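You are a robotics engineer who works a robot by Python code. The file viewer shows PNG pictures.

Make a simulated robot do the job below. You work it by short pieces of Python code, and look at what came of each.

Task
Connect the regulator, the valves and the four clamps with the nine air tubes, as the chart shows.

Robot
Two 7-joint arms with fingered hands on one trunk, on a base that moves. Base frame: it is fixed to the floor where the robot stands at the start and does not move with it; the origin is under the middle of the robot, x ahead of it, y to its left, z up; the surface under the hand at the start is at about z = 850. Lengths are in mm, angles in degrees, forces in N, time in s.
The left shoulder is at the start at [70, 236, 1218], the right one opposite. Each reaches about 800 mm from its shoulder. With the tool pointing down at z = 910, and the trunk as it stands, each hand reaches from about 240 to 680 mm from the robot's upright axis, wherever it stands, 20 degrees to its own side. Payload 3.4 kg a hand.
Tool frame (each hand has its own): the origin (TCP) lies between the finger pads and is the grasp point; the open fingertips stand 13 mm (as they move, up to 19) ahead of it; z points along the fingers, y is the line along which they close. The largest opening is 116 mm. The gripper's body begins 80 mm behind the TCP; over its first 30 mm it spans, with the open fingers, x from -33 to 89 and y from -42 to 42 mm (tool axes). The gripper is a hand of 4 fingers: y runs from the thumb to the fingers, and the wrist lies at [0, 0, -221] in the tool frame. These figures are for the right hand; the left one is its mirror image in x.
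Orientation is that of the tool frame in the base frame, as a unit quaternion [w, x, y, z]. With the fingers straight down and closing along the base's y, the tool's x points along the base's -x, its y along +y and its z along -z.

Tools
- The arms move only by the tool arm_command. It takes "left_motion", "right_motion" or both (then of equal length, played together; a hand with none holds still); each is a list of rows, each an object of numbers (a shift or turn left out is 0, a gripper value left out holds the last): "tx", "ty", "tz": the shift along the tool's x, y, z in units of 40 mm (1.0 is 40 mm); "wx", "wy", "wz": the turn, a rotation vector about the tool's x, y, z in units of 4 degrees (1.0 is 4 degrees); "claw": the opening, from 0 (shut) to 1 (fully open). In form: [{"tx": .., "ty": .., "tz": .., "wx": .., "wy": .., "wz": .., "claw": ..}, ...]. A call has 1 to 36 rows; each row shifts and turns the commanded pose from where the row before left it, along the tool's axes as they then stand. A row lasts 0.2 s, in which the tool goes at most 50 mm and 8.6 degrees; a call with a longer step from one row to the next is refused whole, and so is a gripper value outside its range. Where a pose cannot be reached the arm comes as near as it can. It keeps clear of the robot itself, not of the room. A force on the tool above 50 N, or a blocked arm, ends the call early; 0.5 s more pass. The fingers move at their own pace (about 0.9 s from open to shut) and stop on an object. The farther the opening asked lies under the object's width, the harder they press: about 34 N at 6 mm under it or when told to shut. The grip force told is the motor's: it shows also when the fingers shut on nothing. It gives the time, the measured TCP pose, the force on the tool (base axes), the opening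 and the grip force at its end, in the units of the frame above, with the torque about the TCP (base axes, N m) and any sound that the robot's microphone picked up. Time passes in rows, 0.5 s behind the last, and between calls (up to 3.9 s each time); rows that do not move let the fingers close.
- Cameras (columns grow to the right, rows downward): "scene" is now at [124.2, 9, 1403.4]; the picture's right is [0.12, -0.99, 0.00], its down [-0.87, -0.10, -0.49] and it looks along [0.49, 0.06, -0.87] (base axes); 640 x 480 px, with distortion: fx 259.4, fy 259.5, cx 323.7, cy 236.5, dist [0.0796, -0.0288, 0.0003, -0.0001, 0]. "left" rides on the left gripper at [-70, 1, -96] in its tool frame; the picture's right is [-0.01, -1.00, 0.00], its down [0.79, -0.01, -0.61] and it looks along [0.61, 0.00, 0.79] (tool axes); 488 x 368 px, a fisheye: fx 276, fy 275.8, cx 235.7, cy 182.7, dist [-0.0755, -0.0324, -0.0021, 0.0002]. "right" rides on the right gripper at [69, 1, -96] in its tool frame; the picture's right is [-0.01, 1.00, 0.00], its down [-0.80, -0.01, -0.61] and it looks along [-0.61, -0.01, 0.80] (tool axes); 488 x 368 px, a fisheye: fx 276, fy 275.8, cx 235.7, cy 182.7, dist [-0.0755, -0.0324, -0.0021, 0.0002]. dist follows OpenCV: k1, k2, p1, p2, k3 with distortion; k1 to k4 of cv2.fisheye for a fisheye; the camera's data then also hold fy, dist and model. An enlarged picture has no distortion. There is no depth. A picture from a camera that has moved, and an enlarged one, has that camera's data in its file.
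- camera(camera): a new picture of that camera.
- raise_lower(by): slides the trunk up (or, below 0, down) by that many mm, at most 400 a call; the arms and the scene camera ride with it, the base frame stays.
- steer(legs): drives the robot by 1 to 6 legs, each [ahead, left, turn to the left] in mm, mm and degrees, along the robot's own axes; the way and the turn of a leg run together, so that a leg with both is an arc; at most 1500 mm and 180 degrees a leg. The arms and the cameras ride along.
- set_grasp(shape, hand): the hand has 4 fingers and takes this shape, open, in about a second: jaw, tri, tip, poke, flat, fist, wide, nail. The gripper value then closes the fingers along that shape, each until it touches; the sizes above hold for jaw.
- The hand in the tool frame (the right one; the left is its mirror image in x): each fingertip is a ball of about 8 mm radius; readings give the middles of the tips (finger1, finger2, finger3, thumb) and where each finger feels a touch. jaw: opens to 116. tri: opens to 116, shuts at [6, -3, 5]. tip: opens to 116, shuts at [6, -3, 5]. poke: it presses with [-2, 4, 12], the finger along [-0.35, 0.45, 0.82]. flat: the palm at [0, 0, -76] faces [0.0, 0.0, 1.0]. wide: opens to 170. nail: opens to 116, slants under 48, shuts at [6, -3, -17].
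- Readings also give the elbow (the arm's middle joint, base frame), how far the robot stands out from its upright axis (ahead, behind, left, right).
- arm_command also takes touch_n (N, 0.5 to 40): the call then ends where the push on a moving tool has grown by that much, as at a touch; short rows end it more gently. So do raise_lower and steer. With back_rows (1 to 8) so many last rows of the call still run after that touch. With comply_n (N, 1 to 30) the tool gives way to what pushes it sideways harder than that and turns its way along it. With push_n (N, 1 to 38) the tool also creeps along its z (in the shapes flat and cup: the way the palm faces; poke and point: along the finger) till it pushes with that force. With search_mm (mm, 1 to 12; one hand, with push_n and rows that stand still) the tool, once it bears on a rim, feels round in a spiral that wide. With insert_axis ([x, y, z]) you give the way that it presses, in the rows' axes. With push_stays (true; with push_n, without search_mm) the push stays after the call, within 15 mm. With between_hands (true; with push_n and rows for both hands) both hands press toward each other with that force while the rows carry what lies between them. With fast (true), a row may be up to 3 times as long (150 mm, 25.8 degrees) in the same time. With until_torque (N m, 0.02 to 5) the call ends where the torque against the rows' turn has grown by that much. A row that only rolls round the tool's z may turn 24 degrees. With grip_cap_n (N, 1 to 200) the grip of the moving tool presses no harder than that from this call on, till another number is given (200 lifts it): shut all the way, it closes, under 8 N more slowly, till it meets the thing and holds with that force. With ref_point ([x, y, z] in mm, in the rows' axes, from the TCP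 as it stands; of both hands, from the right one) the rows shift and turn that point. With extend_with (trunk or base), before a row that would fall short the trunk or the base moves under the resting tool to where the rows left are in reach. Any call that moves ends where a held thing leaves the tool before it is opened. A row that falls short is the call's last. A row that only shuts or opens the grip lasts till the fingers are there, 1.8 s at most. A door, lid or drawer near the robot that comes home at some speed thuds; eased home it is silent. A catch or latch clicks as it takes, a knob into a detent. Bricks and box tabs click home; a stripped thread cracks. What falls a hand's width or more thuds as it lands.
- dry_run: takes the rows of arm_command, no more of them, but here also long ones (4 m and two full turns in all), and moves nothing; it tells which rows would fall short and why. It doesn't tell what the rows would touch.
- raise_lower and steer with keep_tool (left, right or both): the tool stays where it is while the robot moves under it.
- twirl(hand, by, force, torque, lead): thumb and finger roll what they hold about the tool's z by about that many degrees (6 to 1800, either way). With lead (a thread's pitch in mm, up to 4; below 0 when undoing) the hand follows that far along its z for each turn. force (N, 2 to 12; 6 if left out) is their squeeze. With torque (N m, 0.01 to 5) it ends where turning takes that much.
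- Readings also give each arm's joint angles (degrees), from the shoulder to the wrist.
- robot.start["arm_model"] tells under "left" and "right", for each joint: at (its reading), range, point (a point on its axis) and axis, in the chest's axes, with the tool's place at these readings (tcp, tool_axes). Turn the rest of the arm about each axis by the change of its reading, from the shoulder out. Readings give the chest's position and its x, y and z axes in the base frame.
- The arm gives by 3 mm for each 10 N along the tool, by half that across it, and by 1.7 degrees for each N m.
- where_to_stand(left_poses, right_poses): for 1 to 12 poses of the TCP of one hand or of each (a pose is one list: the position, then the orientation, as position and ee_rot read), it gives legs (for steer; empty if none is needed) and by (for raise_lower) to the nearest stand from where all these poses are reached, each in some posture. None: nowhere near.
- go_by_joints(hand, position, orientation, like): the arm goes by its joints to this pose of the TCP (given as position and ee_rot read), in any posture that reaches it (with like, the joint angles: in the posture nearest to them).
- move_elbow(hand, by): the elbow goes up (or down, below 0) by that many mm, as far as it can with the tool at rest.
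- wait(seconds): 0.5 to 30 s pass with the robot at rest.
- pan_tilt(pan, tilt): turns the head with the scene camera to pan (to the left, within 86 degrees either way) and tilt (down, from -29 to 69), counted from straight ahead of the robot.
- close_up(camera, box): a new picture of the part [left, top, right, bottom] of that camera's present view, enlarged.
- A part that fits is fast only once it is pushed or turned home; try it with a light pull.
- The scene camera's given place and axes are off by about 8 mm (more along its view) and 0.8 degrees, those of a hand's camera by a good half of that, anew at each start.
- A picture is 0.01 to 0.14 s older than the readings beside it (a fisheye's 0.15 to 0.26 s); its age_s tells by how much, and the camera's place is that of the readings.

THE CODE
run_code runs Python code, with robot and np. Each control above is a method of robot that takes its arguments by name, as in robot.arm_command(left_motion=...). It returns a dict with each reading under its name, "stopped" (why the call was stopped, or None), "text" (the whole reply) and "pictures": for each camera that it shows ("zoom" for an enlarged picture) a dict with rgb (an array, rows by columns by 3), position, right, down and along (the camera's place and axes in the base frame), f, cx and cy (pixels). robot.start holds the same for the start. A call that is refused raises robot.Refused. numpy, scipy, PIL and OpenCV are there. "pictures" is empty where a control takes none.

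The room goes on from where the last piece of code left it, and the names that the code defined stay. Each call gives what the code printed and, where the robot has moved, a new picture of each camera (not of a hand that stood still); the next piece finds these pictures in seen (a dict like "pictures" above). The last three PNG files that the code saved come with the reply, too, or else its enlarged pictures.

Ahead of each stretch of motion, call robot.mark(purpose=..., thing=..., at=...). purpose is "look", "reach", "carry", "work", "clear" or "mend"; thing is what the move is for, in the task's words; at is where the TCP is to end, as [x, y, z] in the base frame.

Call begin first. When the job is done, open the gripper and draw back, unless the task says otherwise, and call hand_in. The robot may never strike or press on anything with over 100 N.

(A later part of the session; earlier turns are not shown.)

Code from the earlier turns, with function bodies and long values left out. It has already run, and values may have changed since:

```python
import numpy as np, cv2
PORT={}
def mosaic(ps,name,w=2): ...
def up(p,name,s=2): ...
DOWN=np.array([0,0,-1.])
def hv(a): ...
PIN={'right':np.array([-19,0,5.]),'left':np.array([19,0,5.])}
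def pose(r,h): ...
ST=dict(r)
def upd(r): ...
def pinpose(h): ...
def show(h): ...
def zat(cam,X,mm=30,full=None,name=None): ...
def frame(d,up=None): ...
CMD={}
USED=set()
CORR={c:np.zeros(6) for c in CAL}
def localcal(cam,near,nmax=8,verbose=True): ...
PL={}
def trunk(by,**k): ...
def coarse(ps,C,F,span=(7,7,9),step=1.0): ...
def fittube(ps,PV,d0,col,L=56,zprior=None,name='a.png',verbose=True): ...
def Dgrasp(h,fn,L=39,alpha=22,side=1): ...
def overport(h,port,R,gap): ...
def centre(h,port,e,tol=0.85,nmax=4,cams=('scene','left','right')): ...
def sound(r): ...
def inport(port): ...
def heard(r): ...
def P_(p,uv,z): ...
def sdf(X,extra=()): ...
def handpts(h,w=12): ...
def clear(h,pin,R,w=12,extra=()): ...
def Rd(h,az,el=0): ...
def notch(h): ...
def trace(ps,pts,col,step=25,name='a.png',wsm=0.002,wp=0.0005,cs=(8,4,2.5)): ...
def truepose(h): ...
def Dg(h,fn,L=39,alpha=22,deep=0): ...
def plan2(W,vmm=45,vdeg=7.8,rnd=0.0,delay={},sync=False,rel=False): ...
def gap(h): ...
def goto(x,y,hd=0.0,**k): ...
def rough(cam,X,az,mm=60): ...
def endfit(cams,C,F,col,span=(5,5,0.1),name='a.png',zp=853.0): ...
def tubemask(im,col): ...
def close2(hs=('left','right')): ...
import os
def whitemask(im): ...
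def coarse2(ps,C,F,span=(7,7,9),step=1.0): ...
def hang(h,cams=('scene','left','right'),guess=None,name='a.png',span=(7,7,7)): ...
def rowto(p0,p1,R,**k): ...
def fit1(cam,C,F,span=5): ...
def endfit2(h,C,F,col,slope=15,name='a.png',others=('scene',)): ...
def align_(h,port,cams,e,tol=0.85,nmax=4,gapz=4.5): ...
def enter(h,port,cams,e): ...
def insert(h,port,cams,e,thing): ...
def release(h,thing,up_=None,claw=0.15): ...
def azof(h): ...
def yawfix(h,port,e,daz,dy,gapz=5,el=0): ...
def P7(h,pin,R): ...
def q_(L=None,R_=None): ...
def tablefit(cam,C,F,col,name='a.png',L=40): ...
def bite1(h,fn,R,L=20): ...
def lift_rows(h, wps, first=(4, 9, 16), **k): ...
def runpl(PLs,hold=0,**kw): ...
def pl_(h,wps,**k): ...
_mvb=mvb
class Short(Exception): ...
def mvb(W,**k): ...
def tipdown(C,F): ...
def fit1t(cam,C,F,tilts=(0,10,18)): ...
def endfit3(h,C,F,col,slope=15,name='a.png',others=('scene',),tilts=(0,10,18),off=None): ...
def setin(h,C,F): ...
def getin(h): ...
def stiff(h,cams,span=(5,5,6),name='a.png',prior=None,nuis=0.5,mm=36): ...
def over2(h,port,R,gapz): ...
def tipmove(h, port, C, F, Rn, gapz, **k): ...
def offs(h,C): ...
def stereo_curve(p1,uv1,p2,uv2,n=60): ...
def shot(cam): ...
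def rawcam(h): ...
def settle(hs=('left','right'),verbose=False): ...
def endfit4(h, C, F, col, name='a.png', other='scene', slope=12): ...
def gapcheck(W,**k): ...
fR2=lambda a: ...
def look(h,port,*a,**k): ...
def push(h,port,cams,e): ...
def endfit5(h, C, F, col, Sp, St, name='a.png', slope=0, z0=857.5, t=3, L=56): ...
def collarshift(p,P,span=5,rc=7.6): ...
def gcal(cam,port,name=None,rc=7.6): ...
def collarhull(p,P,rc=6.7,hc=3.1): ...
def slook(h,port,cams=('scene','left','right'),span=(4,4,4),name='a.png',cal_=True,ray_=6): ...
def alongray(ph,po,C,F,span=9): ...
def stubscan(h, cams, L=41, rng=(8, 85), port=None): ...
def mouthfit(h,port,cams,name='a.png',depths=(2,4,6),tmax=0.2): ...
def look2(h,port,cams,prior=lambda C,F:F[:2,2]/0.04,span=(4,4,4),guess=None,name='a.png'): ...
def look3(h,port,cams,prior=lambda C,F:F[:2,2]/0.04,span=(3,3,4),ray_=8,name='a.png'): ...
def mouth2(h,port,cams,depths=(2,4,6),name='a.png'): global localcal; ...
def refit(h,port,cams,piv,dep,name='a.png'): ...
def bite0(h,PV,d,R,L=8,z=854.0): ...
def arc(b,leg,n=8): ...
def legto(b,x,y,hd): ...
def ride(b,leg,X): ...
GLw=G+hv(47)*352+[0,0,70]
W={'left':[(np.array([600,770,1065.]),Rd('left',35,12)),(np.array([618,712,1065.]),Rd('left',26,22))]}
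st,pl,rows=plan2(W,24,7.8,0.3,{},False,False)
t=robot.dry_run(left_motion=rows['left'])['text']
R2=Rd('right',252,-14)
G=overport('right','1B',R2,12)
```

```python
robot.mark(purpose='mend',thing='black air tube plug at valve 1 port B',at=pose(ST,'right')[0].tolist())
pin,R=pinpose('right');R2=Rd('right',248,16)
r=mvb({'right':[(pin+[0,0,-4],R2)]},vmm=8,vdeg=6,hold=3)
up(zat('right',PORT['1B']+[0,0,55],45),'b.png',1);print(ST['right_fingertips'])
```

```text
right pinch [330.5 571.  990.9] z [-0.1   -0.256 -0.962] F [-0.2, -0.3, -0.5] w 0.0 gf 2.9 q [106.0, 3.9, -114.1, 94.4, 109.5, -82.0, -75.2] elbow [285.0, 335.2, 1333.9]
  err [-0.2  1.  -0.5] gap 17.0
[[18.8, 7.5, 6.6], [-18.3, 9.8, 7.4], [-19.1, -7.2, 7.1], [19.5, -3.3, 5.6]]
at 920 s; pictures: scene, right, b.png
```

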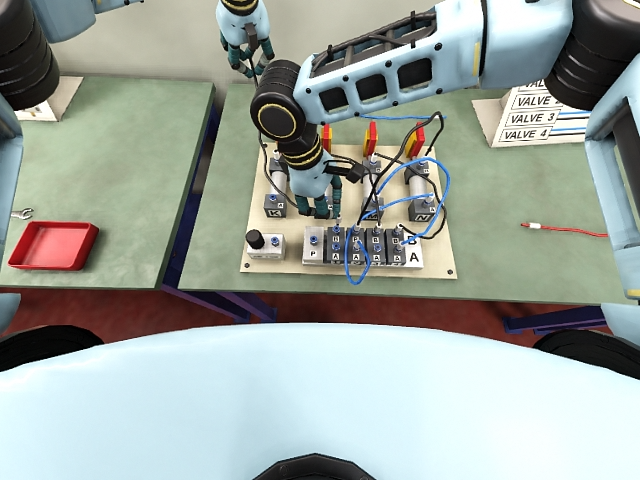

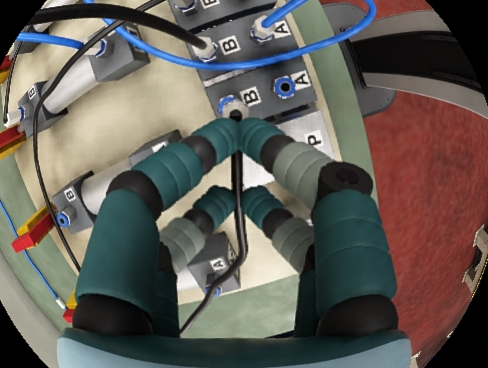

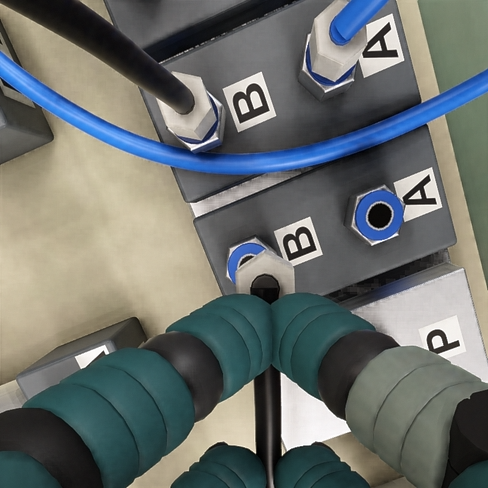

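```python
PL['right']=(np.array([23.,1.5,12.5]),PL['right'][1]);R1=Rd('right',246,-6);R2=Rd('right',234,-11)
r=mvb({'right':[(overport('right','1B',R1,14),R1)]},vmm=8,vdeg=6)
r=mvb({'right':[(overport('right','1B',R2,7),R2)]},vmm=6,vdeg=5,hold=3,grip_cap_n=11)
C,F,e=look('right','1B',cams=('scene','right'),span=(4,4,4));print('offs',offs('right',C).round(1))
```

```text
right pinch [335.5 569.7 991. ] z [ 0.037  0.093 -0.995] F [0.2, 1.3, -0.3] w 0.0 gf 2.8 q [107.9, 21.3, -115.5, 114.0, 96.1, -61.0, -67.8] elbow [271.3, 251.1, 1338.7]
  err [-0.6  0.5  0.2] gap 17.0
right pinch [343.2 563.6 987.1] z [ 0.113  0.154 -0.982] F [-0.1, -1.1, -1.0] w 0.0 gf 11.5 q [108.9, 24.1, -118.3, 118.7, 88.6, -55.4, -51.6] elbow [267.8, 238.6, 1339.7]
  err [ 0.3 -0.3 -0.3] gap 17.2
plug [317.88 532.54 958.74] d [ 0.003 -0.004 -1.   ] az -49.9 pts [61, 74] inl 0.99 nuis [[0.0, 0.0], [0.0, 0.0]]
tip-port [0.01 0.46 3.79] pivot in hand [24.3  2.1 15. ] notch [19.3  2.2  6.8]
offs [1.9 2.8]
at 924 s; pictures: scene, right, a.png
```

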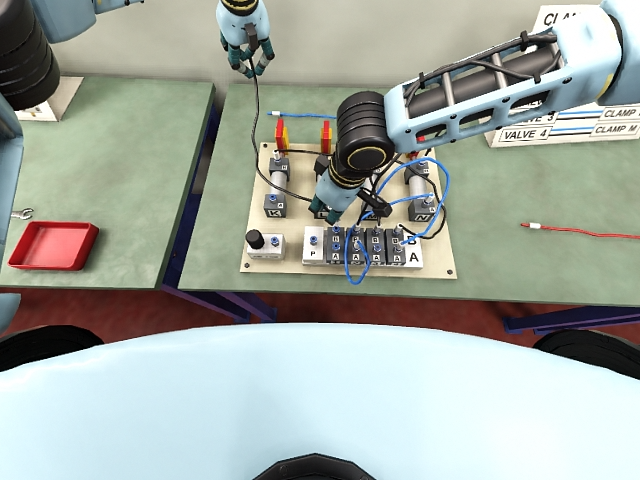

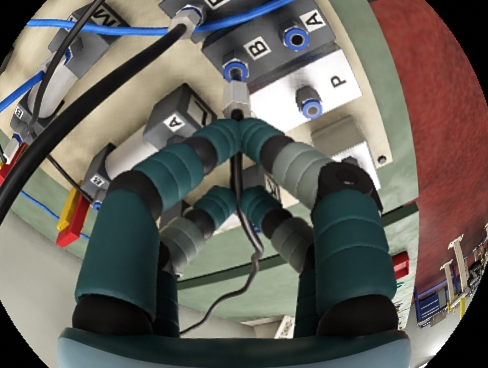

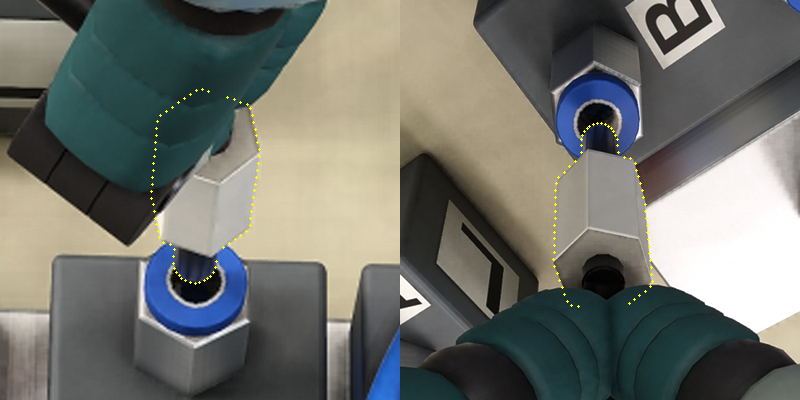

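```python
e=insert('right','1B',('scene','right'),e,'black air tube plug into valve 1 port B');print(USED,gap('left'))
```

```text
plug [317.48 532.44 951.46] d [ 0.024 -0.018 -1.   ] az -37.1 pts [62, 84] inl 0.96 nuis [[0.0, 0.0], [0.0, 0.0]]
tip-port [ 0.21 -0.05 -3.48] pivot in hand [23.7  3.4 14.5] notch [19.3  2.2  6.8]
tilt 1.7 F [0.2, 0.5, 1.2]
pushed 23.0 heard snap [1.0, -0.6, 17.1] [[18.9, 8.6, 6.3], [-18.9, 10.0, 6.3], [-19.1, -7.2, 7.1], [18.9, -1.7, 5.0]]
plug [317.41 531.71 938.68] d [ 0.037  0.02  -0.999] az 27.8 pts [61, 71] inl 0.94 nuis [[0.0, 0.0], [0.0, 0.0]]
tip-port [  0.51   0.3  -16.24] pivot in hand [24.4  2.9 10.6] notch [18.9  3.4  5.6]
{'MA', '4B', '1B', 'KB', '2A', '4A', '3B', 'NA', 'MB', 'NB', '2B'} 19.0
at 928 s; pictures: scene, right, left, b.png, c.png
```

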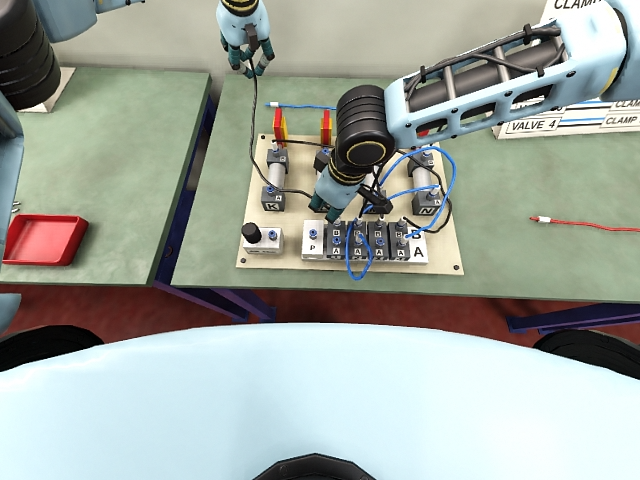

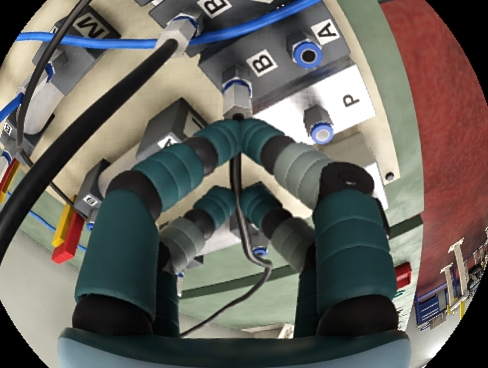

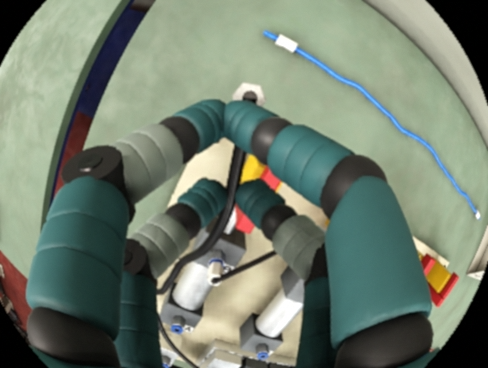

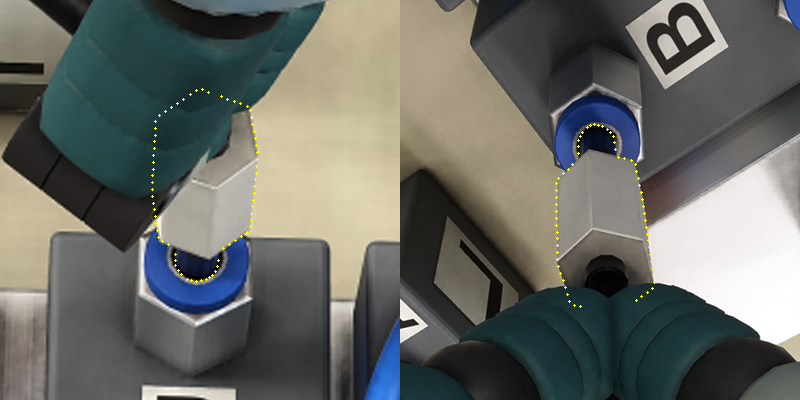

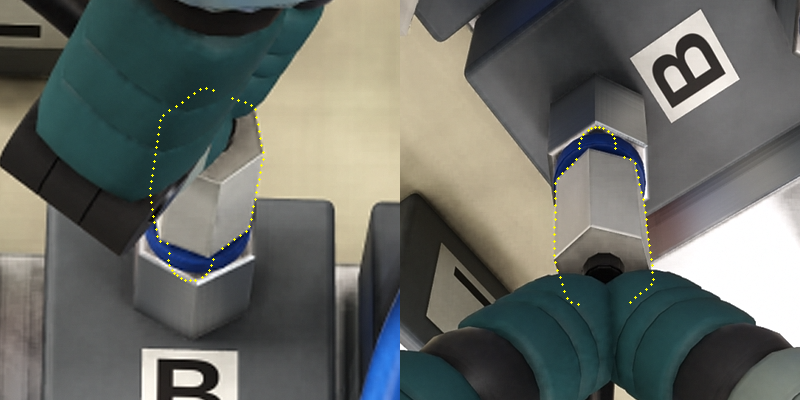

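```python
settle()
for hh in CMD: CMD[hh]=pose(ST,hh)
pR,RR=pinpose('right');GRo=np.array([370,250,1185.]);RRo=Rd('right',245,0)
robot.mark(purpose='clear',thing='black air tube at valve 1 port B',at=(GRo-RRo@PIN['right']).tolist())
upd(robot.arm_command(right_motion=[{'claw':0.13}]))
PL['left']=(np.array([-21.5,1,15]),frame(DOWN));RL=Rd('left',-80,8);GL=overport('left','LB',RL,16)
robot.mark(purpose='carry',thing='black air tube plug to clamp L port B',at=(GL-RL@PIN['left']).tolist())
W={'right':[(pR+[-3,8,70],Rd('right',232,-5)),(np.array([300,540,1170.]),Rd('right',232,0)),(np.array([310,400,1200.]),Rd('right',238,0)),(GRo,RRo)],
   'left':[(np.array([590,690,1060.]),Rd('left',-5,18)),(np.array([535,640,1050.]),Rd('left',-50,14)),(GL+[0,5,18],RL),(GL,RL)]}
_mvb(W,vmm=36,rnd=0.5,delay={'left':4},dryrun=True)
```

```text
21 rows
every row is in reach
left fingertips at the last pose, as now bent (base frame): [[513.0, 562.0, 996.0], [508.0, 599.0, 990.0], [489.0, 596.0, 991.0], [503.0, 561.0, 997.0]]
right fingertips at the last pose, as now bent (base frame): [[338.0, 221.0, 1180.0], [353.0, 256.0, 1182.0], [382.0, 242.0, 1180.0], [366.0, 208.0, 1180.0]]
at 930 s; pictures: scene, right
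```

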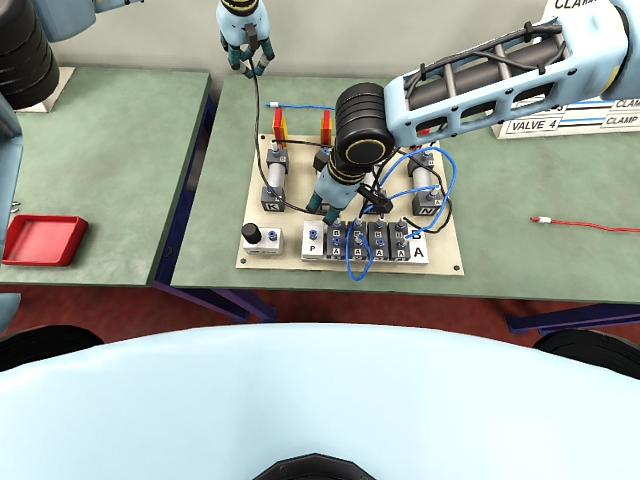

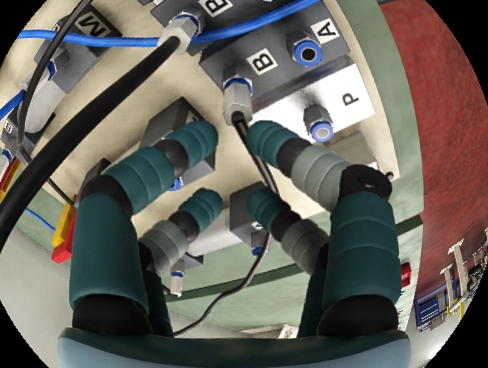

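```python
r=mvb(W,vmm=36,rnd=0.5,delay={'left':4},hold=3,grip_cap_n=4)
g=stubscan('left',('scene','left'),rng=(5,55),port='LB')
C,F,e=look('left','LB',cams=('scene','left'),guess=g,span=(4,4,4));print('offs',offs('left',C).round(1))
up(zat('scene',[400,600,940],200),'b.png',1)
```

```text
right pinch [ 368.   251.2 1175.8] z [-0.007  0.003 -1.   ] F [0.3, 0.2, -0.4] w 15.5 gf 0.0 q [124.9, 70.5, -99.7, 106.7, 108.5, -108.9, -116.1] elbow [114.9, 78.7, 1299.1]
  err [-2.2  1.3 -9.2] gap 32.2
left pinch [500.4 598.  988.8] z [ 0.022 -0.135 -0.991] F [-0.5, 2.0, 0.5] w 0.0 gf 3.8 q [96.7, 12.8, -104.2, 67.1, -75.2, 73.9, -117.8] elbow [290.1, 835.2, 1261.1]
  err [2.5 0.5 0.6] gap 20.1
stub angle 23.0 score 0.15
plug [506.2  561.06 965.02] d [-0.064 -0.082 -0.995] az -127.7 pts [76, 7] inl 0.89 nuis [[0.0, 0.0], [-0.0, 0.0]]
tip-port [-1.74  1.33  7.32] pivot in hand [-15.4  -0.7  22.6] notch [-18.4   2.4   6.3]
offs [4.1 1. ]
at 936 s; pictures: scene, right, left, a.png, b.png
```

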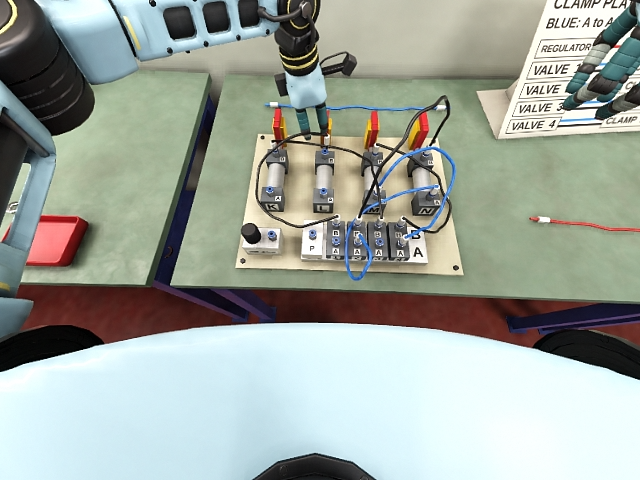

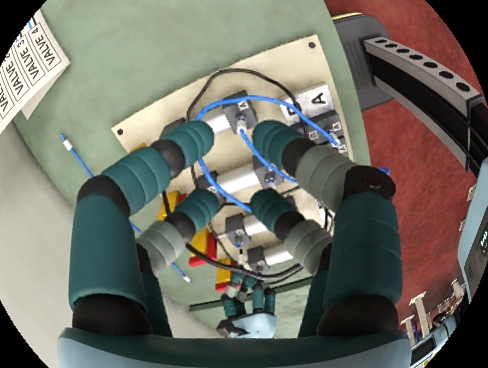

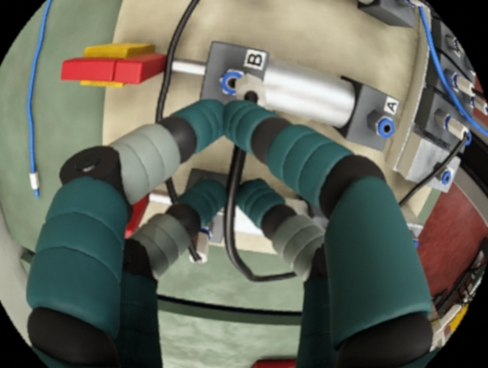

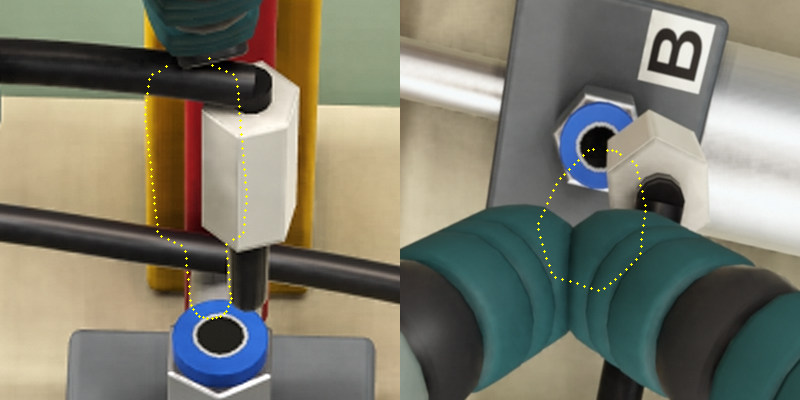

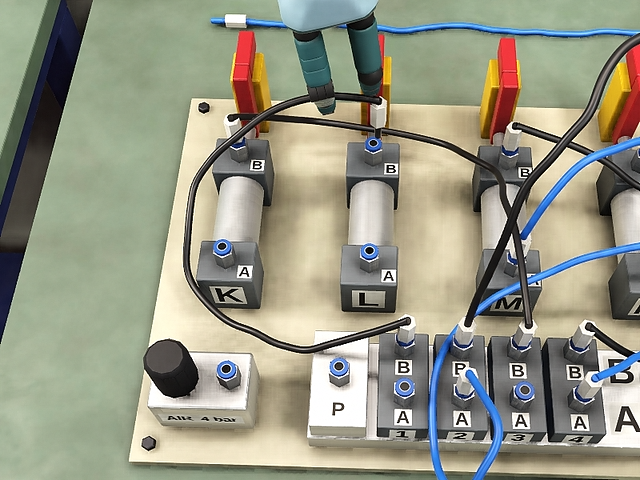

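```python
settle(('left',));CMD['left']=pose(ST,'left')
pin,R=pinpose('left');R2=Rd('left',-92,32)
W={'left':[(pin+[6,2,2],R2)]};st,pl,rows=plan2(W,8,6,0,{},False,False);t=robot.dry_run(left_motion=rows['left'])['text'];print(t[:150])
r=mvb(W,vmm=8,vdeg=6,hold=3)
up(zat('left',pinpose('left')[0]-pinpose('left')[1][:,0]*25,40),'b.png',1);print(ST['left_fingertips'])
```

```text
every row is in reach
left fingertips at the last pose, as now bent (base frame): [[512.0, 568.0, 1013.0], [515.0, 600.0, 992.0], [495.0, 601.0, 992.0
left pinch [506.2 599.6 990.2] z [-0.019 -0.533 -0.846] F [0.1, -0.6, 0.0] w 0.0 gf 4.1 q [88.8, 27.6, -95.3, 72.9, -63.5, 63.0, -144.3] elbow [271.8, 900.7, 1227.1]
  err [-1.2 -0.1  0.6] gap 20.1
[[-18.2, 7.9, 6.6], [19.1, 10.1, 7.0], [18.5, -10.0, 6.5], [-18.5, -3.1, 6.0]]
at 938 s; pictures: scene, left, b.png
```

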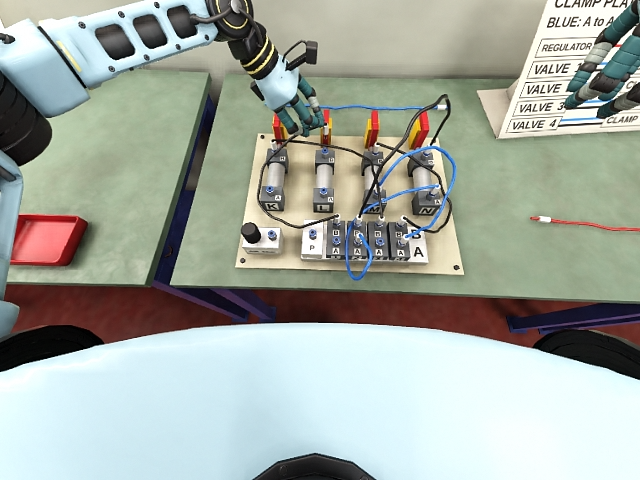

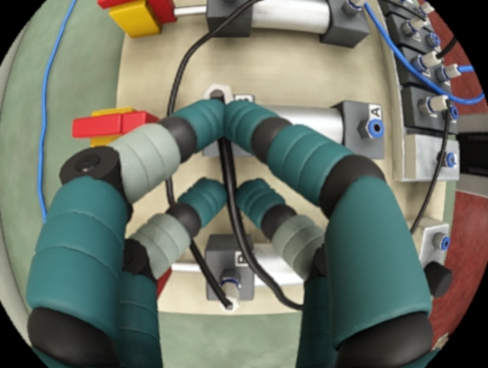

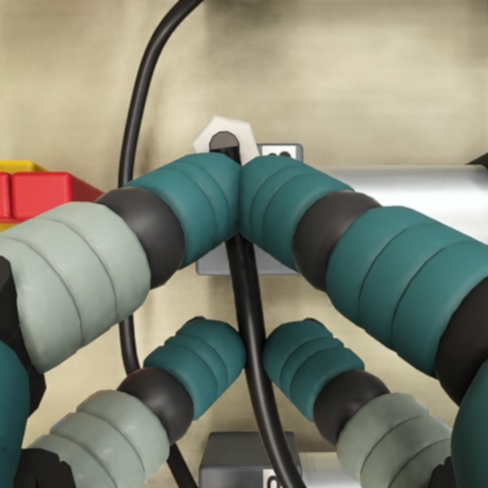

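```python
PL['left']=(np.array([-22.,2.4,13]),PL['left'][1]);R1=Rd('left',-85,12);R2=Rd('left',-82,-10)
r=mvb({'left':[(overport('left','LB',R1,18),R1),(overport('left','LB',R2,12),R2)]},vmm=8,vdeg=6.5,rnd=0.3)
r=mvb({'left':[(overport('left','LB',R2,8),R2)]},hold=3,grip_cap_n=12)
C,F,e=look('left','LB',cams=('scene','left'),span=(5,5,5));print('offs',offs('left',C).round(1))
```

```text
left pinch [495.6 596.3 995.9] z [-0.025  0.172 -0.985] F [-0.9, -0.7, -0.5] w 0.0 gf 3.9 q [98.3, -4.2, -110.4, 49.2, -75.1, 88.2, -121.2] elbow [286.5, 749.4, 1266.3]
  err [-2.6 -0.1  1. ] gap 19.0
left pinch [495.7 596.4 991.8] z [-0.022  0.172 -0.985] F [0.2, 0.6, -0.8] w 0.0 gf 11.6 q [97.8, -4.1, -110.6, 49.2, -75.3, 87.8, -121.2] elbow [289.3, 751.5, 1261.8]
  err [-2.5  0.   0.9] gap 19.0
plug [506.87 557.02 962.89] d [ 0.005 -0.003 -1.   ] az -28.4 pts [113, 66] inl 0.95 nuis [[-0.0, -0.0], [0.0, -0.0]]
tip-port [ 0.89 -0.43  5.03] pivot in hand [-21.6   3.3  14.8] notch [-18.2   2.2   6.2]
offs [-1.4  1.8]
at 946 s; pictures: scene, left, a.png
```

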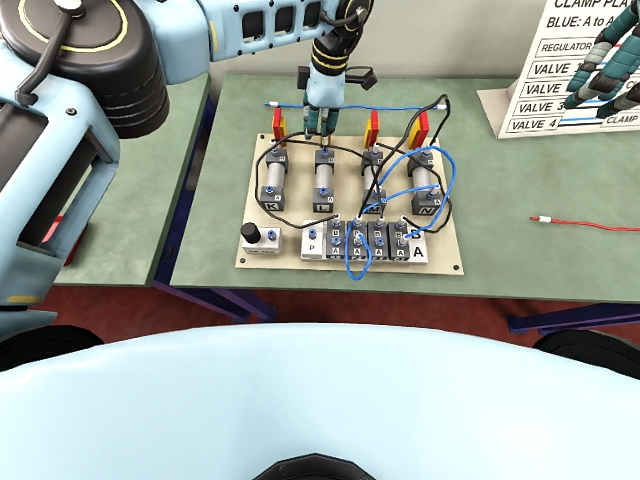

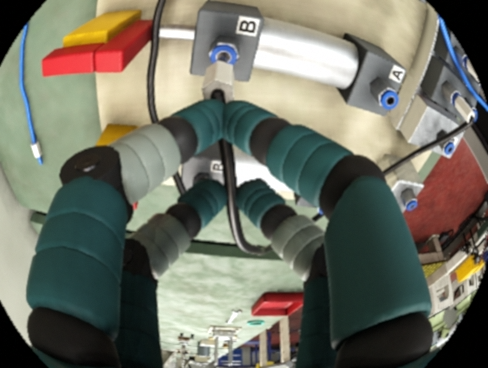

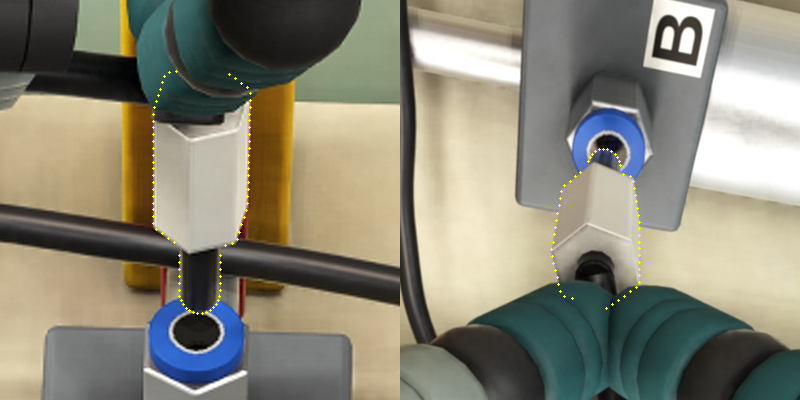

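```python
e=insert('left','LB',('scene','left'),e,'black air tube plug into clamp L port B');print(USED);os.remove('a.png') if os.path.exists('a.png') else None;os.remove('b.png')
```

```text
plug [505.91 557.46 962.46] d [ 0.006 -0.005 -1.   ] az -42.9 pts [103, 60] inl 0.98 nuis [[-0.0, -0.0], [0.0, -0.0]]
tip-port [-0.05 -0.06  4.6 ] pivot in hand [-21.8   4.2  15.8] notch [-18.2   2.2   6.2]
plug [505.85 557.01 954.4 ] d [ 0.023  0.015 -1.   ] az 34.3 pts [104, 67] inl 0.91 nuis [[-0.0, -0.0], [0.0, -0.0]]
tip-port [ 0.37  0.08 -3.45] pivot in hand [-22.4   4.5  13.6] notch [-18.2   2.2   6.2]
tilt 1.6 F [-0.4, 0.8, 0.6]
STOPPED: the force on the tool changed by as much as was asked; the commanded pose is now the measured one
pushed 22.2 heard snap [-0.4, 0.8, 2.5] [[-19.2, 7.2, 5.9], [18.9, 9.0, 6.9], [18.5, -10.0, 6.5], [-18.1, -3.4, 5.7]]
plug [506.89 556.66 941.21] d [-0.013  0.037 -0.999] az 110.0 pts [79, 65] inl 0.97 nuis [[0.1, 0.0], [-0.1, 0.0]]
tip-port [  0.38   0.35 -16.63] pivot in hand [-23.5   2.2  13.2] notch [-18.6   1.9   5.8]
{'MA', '4B', '1B', 'KB', '2A', '4A', '3B', 'NA', 'LB', 'MB', 'NB', '2B'}
at 958 s; pictures: scene, right, left, c.png
```

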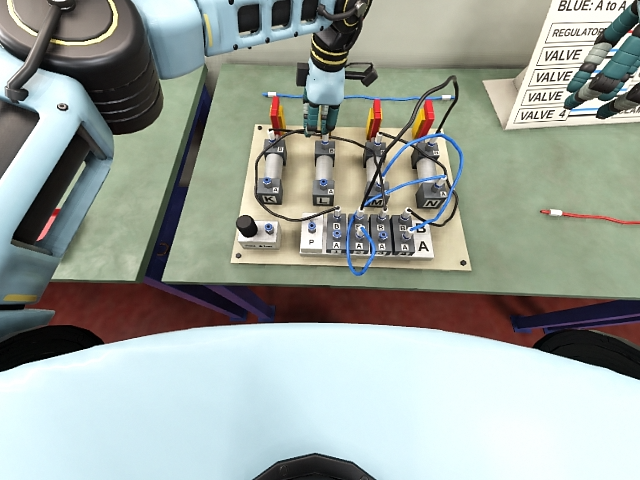

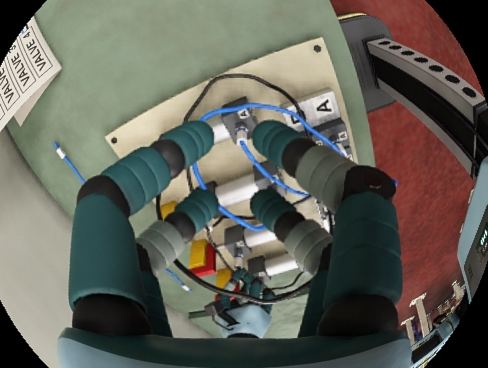

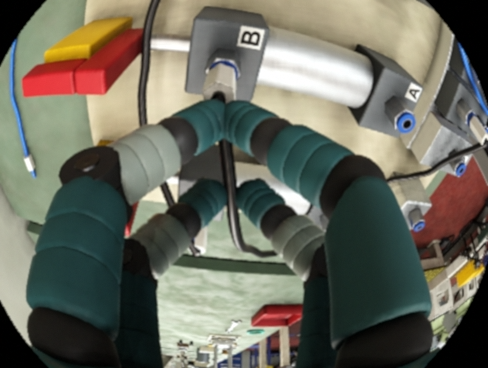

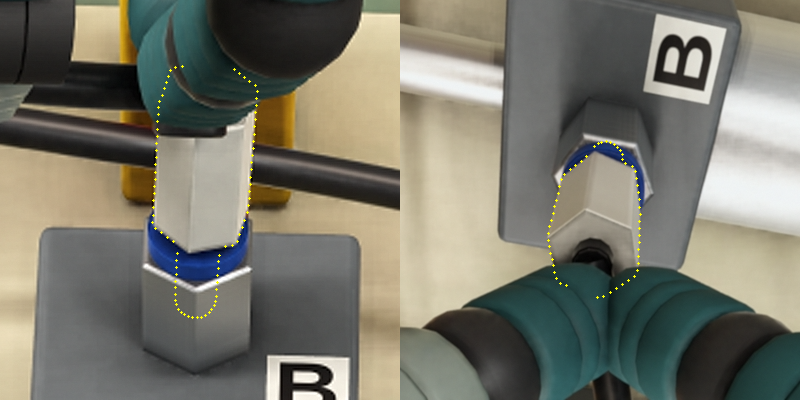

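```python
settle()
for hh in CMD: CMD[hh]=pose(ST,hh)
pL,RL=pinpose('left')
robot.mark(purpose='clear',thing='black air tube at clamp L port B',at=(pose(ST,'left')[0]+[0,0,70]).tolist())
upd(robot.arm_command(left_motion=[{'claw':0.13}]))
RR=Rd('right',-96,15)
W={'left':[(pL+[0,4,70],Rd('left',-75,-5)),(np.array([455,660,1130.]),Rd('left',0,0)),(np.array([405,720,1140.]),Rd('left',84,0))],'right':[(np.array([385,400,1160.]),Rd('right',258,8))]}
robot.mark(purpose='reach',thing='red air tube (regulator - valves P), right end',at=(np.array([333,-201,856.])-RR@PIN['right']).tolist())
W={'left':W['left']};r=mvb(W,rnd=0.6,hold=1)
localcal('scene',PORT['LA'],8);S1=zat('scene',[370,560,940],220);up(S1,'a.png',1)
r=goto(-120,-40);CORR['scene']=np.zeros(6);CORR['left']=np.zeros(6);CORR['right']=np.zeros(6);settle();show('left');show('right')
CR,FR=rough('scene',(330,-222),-96,40);CR,FR,fR=tablefit('scene',CR,frame(hv(-96)),'red',name='b.png');CL,FL=rough('scene',(360,50),84,40);print(CR,FR[:,2],CL,FL[:,2])
```

```text
left pinch [ 403.1  719.9 1140.8] z [-0.    -0.006 -1.   ] F [0.0, -0.6, -0.5] w 14.7 gf 0.1 q [137.4, 38.9, -120.8, 97.7, -54.7, 88.1, 42.4] elbow [182.3, 950.4, 1362.8]
  err [-1.9 -0.1  0.7] gap 30.9
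scene ['LA', 'P', 'KA', '1A', 'R', '3A'] [ 0.  -0.1  0.1  0.6  0.4 -0.1] rms 0.1
base (-122.2, -36.8, 0.1, 1205.5) gaps 30.9 32.2 None
left pinch [ 331.6  119.  1138.2] z [-0.004 -0.001 -1.   ] F [0.0, 0.3, -0.6] w 14.7 gf 0.1 q [137.4, 38.6, -120.8, 97.6, -54.7, 88.4, 42.4] elbow [110.2, 348.0, 1364.7]
right pinch [ 298.2 -350.5 1143.5] z [-0.005  0.003 -1.   ] F [-0.4, -0.3, 0.6] w 15.5 gf 0.0 q [127.1, 70.3, -102.3, 106.5, 109.0, -108.3, -116.4] elbow [45.6, -520.5, 1273.8]
tube [[333.2, -213.0, 856.5], [335.7, -194.3, 854.2], [338.7, -175.6, 852.1], [338.7, -175.6, 852.1]] cost -2.71
[ 332.0794398  -226.89450362  855.78143648] [-0.078294   -0.99566567 -0.05019879] [363.90599826  43.79471419 856.        ] [0.13871386 0.9903325  0.        ]
at 971 s; pictures: scene, right, left, a.png, b.png
```

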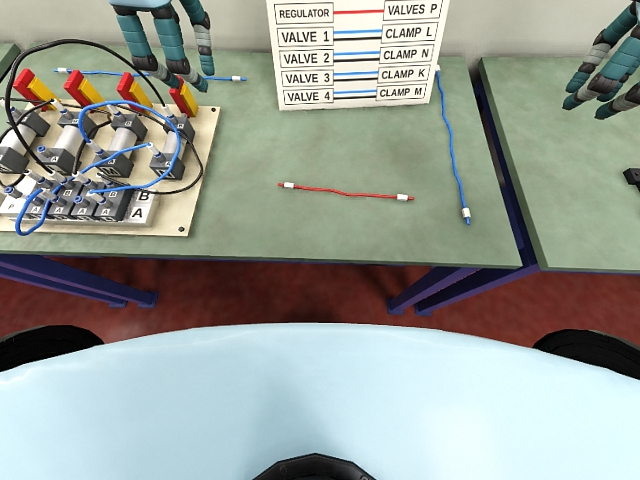

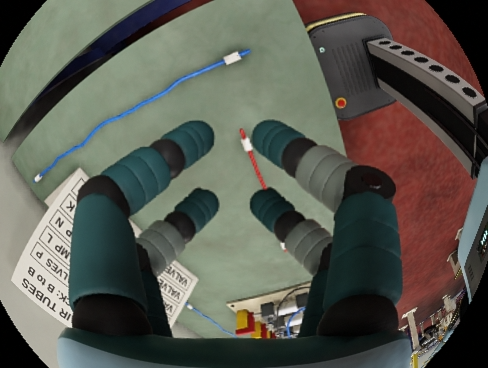

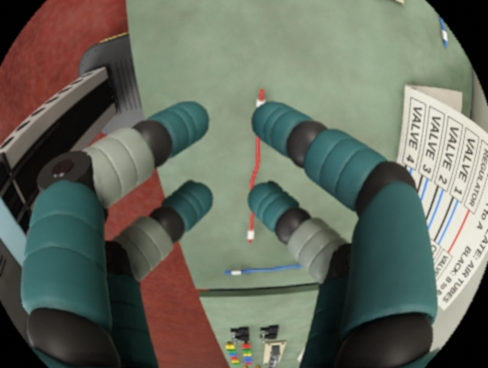

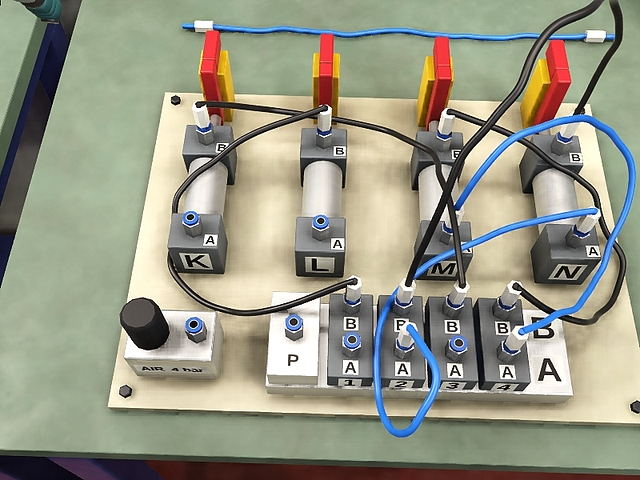

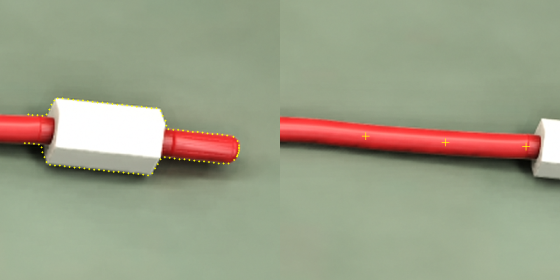

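```python
for hh in CMD: CMD[hh]=pose(ST,hh)
RR=Rd('right',-96,15);G=CR-22*FR[:,2];G[2]=856
W={'right':[(G+[0,5,110],RR,0.12),(G-RR[:,2]*28,RR)],'left':[(np.array([360,25,960.]),Rd('left',82,-6),0.13)]}
r=mvb(W,rnd=0.5,sync=True,hold=3);settle()
CR,FR,fR=tablefit('right',CR,FR,'red');d=FR[:,2]*[1,1,0];d/=np.linalg.norm(d);print(CR-14*FR[:,2],d)
```

```text
right pinch [ 332.7 -199.5  884.3] z [-0.024 -0.257 -0.966] F [0.9, 1.0, 0.1] w 13.9 gf 0.1 q [98.1, 32.9, -116.2, 100.4, 88.0, -81.7, -107.4] elbow [184.8, -397.7, 1227.6]
  err [-1.9 -1.7  1.2] gap 30.0
left pinch [360.4  23.  962.7] z [-0.015 -0.104 -0.994] F [-0.1, -0.3, -0.6] w 14.7 gf 0.0 q [114.5, 24.6, -124.1, 93.5, -63.2, 62.4, 47.9] elbow [189.5, 291.5, 1299.8]
  err [ 0.3 -1.9  2.7] gap 30.9
tube [[336.0, -211.9, 856.0], [338.1, -193.1, 854.0], [340.2, -174.3, 852.1], [340.2, -174.3, 852.1]] cost -2.53
[ 335.9790353  -211.90646705  855.99854676] [-0.11354356 -0.99353302 -0.        ]
at 974 s; pictures: scene, right, left, a.png
```

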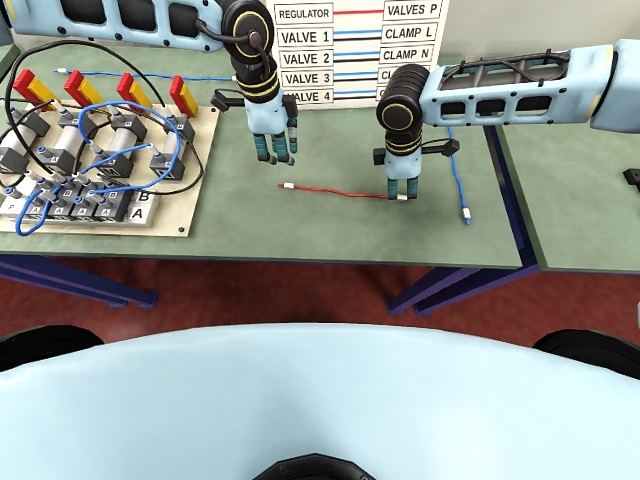

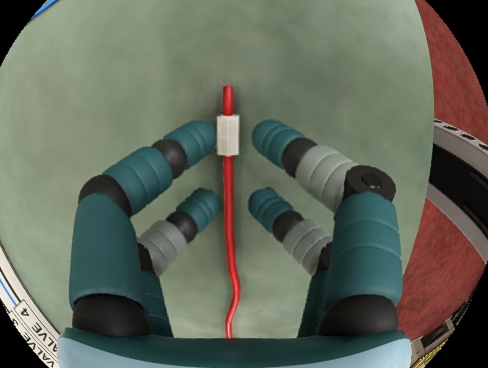

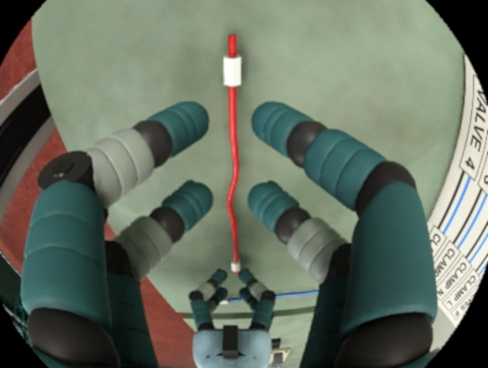

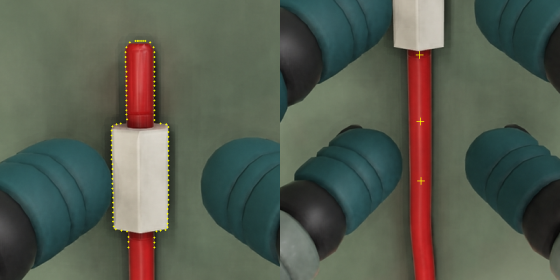

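```python
pR=bite0('right',CR-14*FR[:,2],d,RR,L=7)
GRh=np.array([337,-203,948.]);RRh=Rd('right',-96,22)
if gap('right')>15.2:
    robot.mark(purpose='carry',thing='red air tube, right end raised so the left end can be gripped',at=(GRh-RRh@PIN['right']).tolist())
    CMD['left']=pose(ST,'left')
    r=runpl({'right':lift_rows('right',[(GRh,RRh)],vmm=18),'left':pl_('left',[(np.array([358,-5,938.]),Rd('left',82,-6))],vmm=7)},hold=4);settle()
    CL,FL=rough('left',(361,30),82,45);CL,FL,fL=endfit4('left',CL,FL,'red',slope=15)
    GL,RL,azl,ell=Dg('left',fL,40.5,22,3);print(GL,azl,ell)
```

```text
right pinch [ 334.7 -206.7  855.1] z [-0.027 -0.254 -0.967] F [-1.1, -1.3, 7.4] w 15.0 gf 0.0 q [94.6, 32.5, -117.4, 97.5, 85.5, -78.8, -108.6] elbow [190.4, -399.3, 1214.2]
  err [-1.9 -0.9  1.1] gap 28.3
bite gap 17.2 [-0.3, 0.1, 9.0] tips [[ 326.1 -203.2  859.3]
 [ 343.2 -205.6  860. ]
 [ 336.6 -240.7  869.6]
 [ 324.  -239.7  869.7]] target [ 336.8 -205.   856. ]
right pinch [ 338.9 -204.6  944.8] z [-0.043 -0.376 -0.926] F [0.4, 0.0, 0.2] w 0.2 gf 5.1 q [104.5, 29.3, -114.0, 98.3, 93.5, -93.0, -108.2] elbow [192.8, -387.6, 1255.0]
  gap 16.0
left pinch [358.9  -5.8 936.9] z [-0.017 -0.102 -0.995] F [0.4, 0.3, -0.1] w 14.7 gf 0.1 q [111.1, 19.5, -123.9, 90.8, -64.2, 60.2, 50.3] elbow [200.8, 266.2, 1287.0]
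  gap 30.9
tilt 14.2 pivot [354.4  15.2 862.3] offset [-0.3 -1.5  0.1]
tube [[353.6, 15.2, 861.8], [349.6, -3.3, 863.7], [347.6, -21.6, 868.4], [347.3, -36.4, 874.3]] cost -4.28
[347.52376997 -23.35581009 866.24868157] 81.01258226399561 11.480844938909518
at 984 s; pictures: scene, right, left, a.png
```

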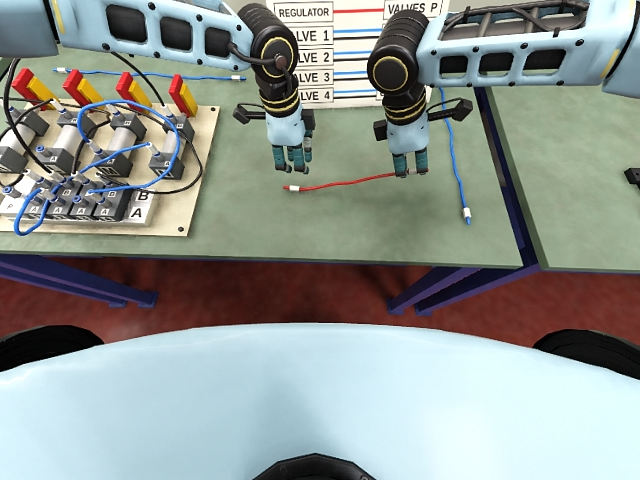

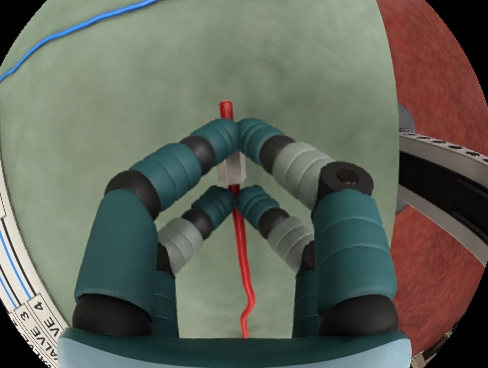

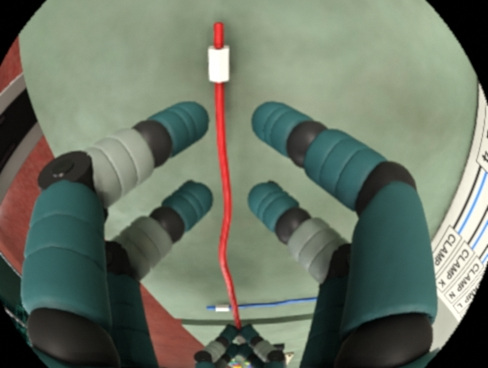

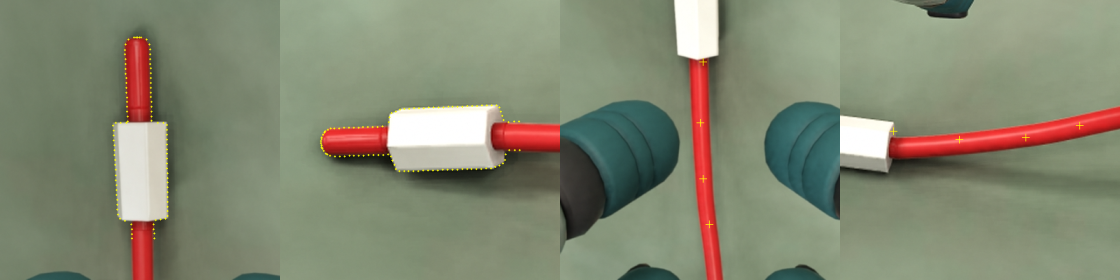

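```python
CL,FL=rough('left',(356,30),80,45);CL,FL,fL=endfit4('left',CL,FL,'red',slope=15)
GL,RL,azl,ell=Dg('left',fL,40,22,3);print(GL,azl,ell)
def handgap(A,B):
    def pts(h,pin,R):
        P,r=handpts(h,12);P=np.vstack([P,[[0,0,z] for z in(-140,-170,-200,-230)]]);r=np.r_[r,[42,42,48,48]];return pin+(P-PIN[h])@R.T,r
    a,ra=pts('left',*A);b,rb=pts('right',*B);return round(float((np.linalg.norm(a[:,None]-b[None],axis=2)-ra[:,None]-rb[None]).min()),1)
print('hand gap',handgap((GL,RL),pinpose('right')))
_mvb({'left':[(GL-RL[:,2]*18,RL),(GL,RL)]},vmm=18,rel=True,rnd=0.3,dryrun=True)
```

```text
tilt 1.2 pivot [351.2  12.2 856.4] offset [-0.7 -2.6  0.1]
tube [[351.2, 12.2, 856.4], [349.2, -5.8, 862.1], [347.7, -23.6, 868.5], [346.9, -38.5, 874.3]] cost -5.36
[347.60219033 -25.29840925 866.17986439] 84.46435087470888 3.4124311146737796
hand gap 26.8
7 rows
every row is in reach
left fingertips at the last pose, as now bent (base frame): [[337.0, 15.0, 875.0], [333.0, -22.0, 873.0], [364.0, -25.0, 872.0], [367.0, 11.0, 874.0]]
at 990 s; pictures: scene, a.png
```

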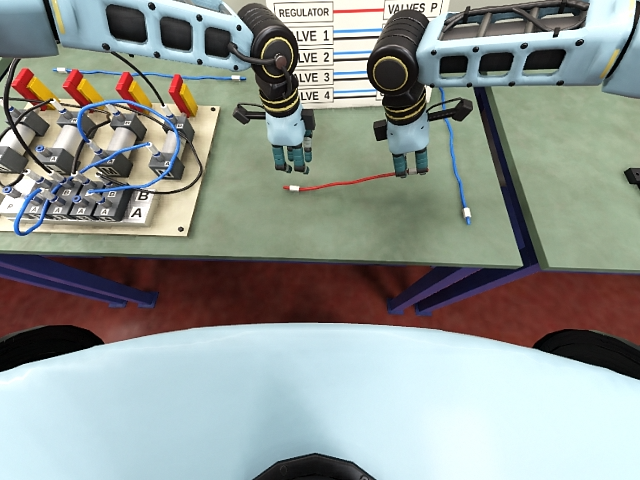

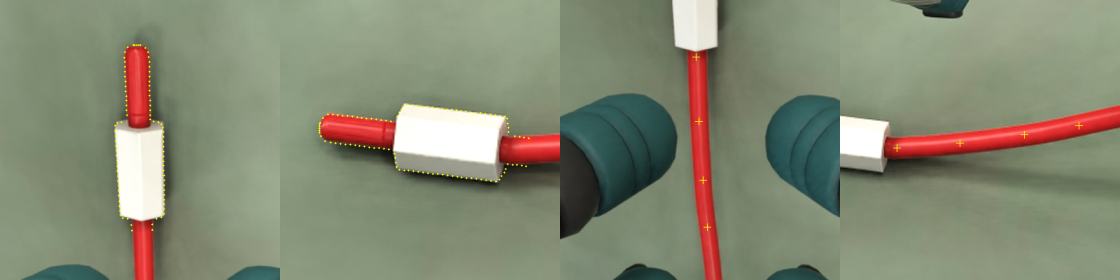

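```python
robot.mark(purpose='reach',thing='red air tube, left end',at=(GL-RL@PIN['left']).tolist())
r=mvb({'left':[(GL-RL[:,2]*18,RL),(GL,RL)]},vmm=18,rel=True,rnd=0.3,hold=1)
close2(('left',));settle()
for hh in CMD: CMD[hh]=pose(ST,hh)
pL,_=pinpose('left');pR,_=pinpose('right')
RRd=Rd('right',-94,12);GRd=np.array([339,pL[1]-176,860.]);RL2=Rd('left',85,6)
W={'left':[(pL+[0,4,36],Rd('left',85,0)),(np.array([pL[0],pL[1],936.]),RL2)],'right':[(np.array([339,pL[1]-182,903.]),Rd('right',-94,10)),(GRd,RRd)]}
gapcheck(W,vmm=16,rnd=0.4,sync=True);st,pl,rows=plan2(W,16,7.8,0.4,{},True,False)
print([handgap((a[0]+a[1]@PIN['left'],a[1]),(b[0]+b[1]@PIN['right'],b[1])) for a,b in zip(pl['left'],pl['right'])])
t=robot.dry_run(**{h+'_motion':q for h,q in rows.items()})['text'];print(t[:160])
if 'every row' in t and gap('left')>16.5:
    robot.mark(purpose='carry',thing='red air tube, right plug laid down for a deeper grip',at=(GRd-RRd@PIN['right']).tolist())
    r=mvb(W,vmm=16,rnd=0.4,sync=True)
    robot.mark(purpose='reach',thing='red air tube, right end',at=(GRd+[0,31,10]-RRd@PIN['right']).tolist())
    r=upd(robot.arm_command(right_motion=[{'claw':0.13}]));print(r.get('heard'))
    RR=Rd('right',-94,-4);r=mvb({'right':[(GRd+[2,26,52],RR)]},vmm=22,hold=4);settle()
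    CR,FR=rough('right',GRd+[-2,-21,0],-94,45);CR,FR,fR=endfit4('right',CR,FR,'red',slope=18)
```

```text
left pinch [348.6 -22.1 868. ] z [ 0.008  0.056 -0.998] F [0.5, -0.1, 0.4] w 14.7 gf 0.1 q [105.7, 6.6, -129.1, 84.8, -69.6, 58.9, 61.5] elbow [215.2, 205.5, 1259.4]
  err [0.9 3.3 1.8] gap 30.9
left gap 21.3 [[-18.8, 9.0, 5.8], [18.9, 11.3, 7.2], [19.0, -10.0, 7.8], [-17.7, -3.7, 6.2]] [0.0, -0.3, 0.4]
grip-grip [191, 187, 185, 184, 184, 186, 190, 191]
wrist-wrist [139, 152, 168, 177, 170, 164, 161, 161]
[24.3, 22.7, 27.9, 33.4, 35.0, 41.7, 32.1, 28.0]
every row is in reach
left fingertips at the last pose, as now bent (base frame): [[344.0, 14.0, 946.0], [339.0, -23.0, 941.0], [358.0, -25.0, 941.0], [356.0, 1
left pinch [347.7 -25.1 938.9] z [ 0.009  0.108 -0.994] F [0.8, -2.1, -0.6] w 0.1 gf 11.8 q [113.7, 7.5, -124.5, 86.8, -65.0, 68.4, 61.4] elbow [204.1, 211.1, 1297.6]
  err [-0.7 -0.7  3. ] gap 17.8
right pinch [ 337.  -202.3  862.5] z [-0.015 -0.205 -0.979] F [-0.1, 2.2, 1.3] w 0.2 gf 5.5 q [96.1, 34.7, -116.8, 99.6, 86.6, -77.3, -110.9] elbow [186.3, -409.7, 1213.9]
  err [-1.9 -1.9  2.4] gap 14.1
None
right pinch [ 339.4 -175.1  913.5] z [ 0.004  0.069 -0.998] F [0.1, 0.1, 0.3] w 16.1 gf 0.0 q [97.5, 44.5, -109.2, 105.0, 93.4, -71.7, -117.2] elbow [159.5, -446.5, 1221.5]
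  err [-1.5 -0.6  1.5] gap 32.2
tilt 22.3 pivot [ 327.8 -211.   867.5] offset [-0.   1.7  0.1]
tube [[327.8, -211.0, 867.6], [330.1, -194.3, 876.4], [331.9, -177.4, 884.9], [333.0, -163.0, 891.7]] cost -5.25
at 999 s; pictures: scene, right, left, a.png
```

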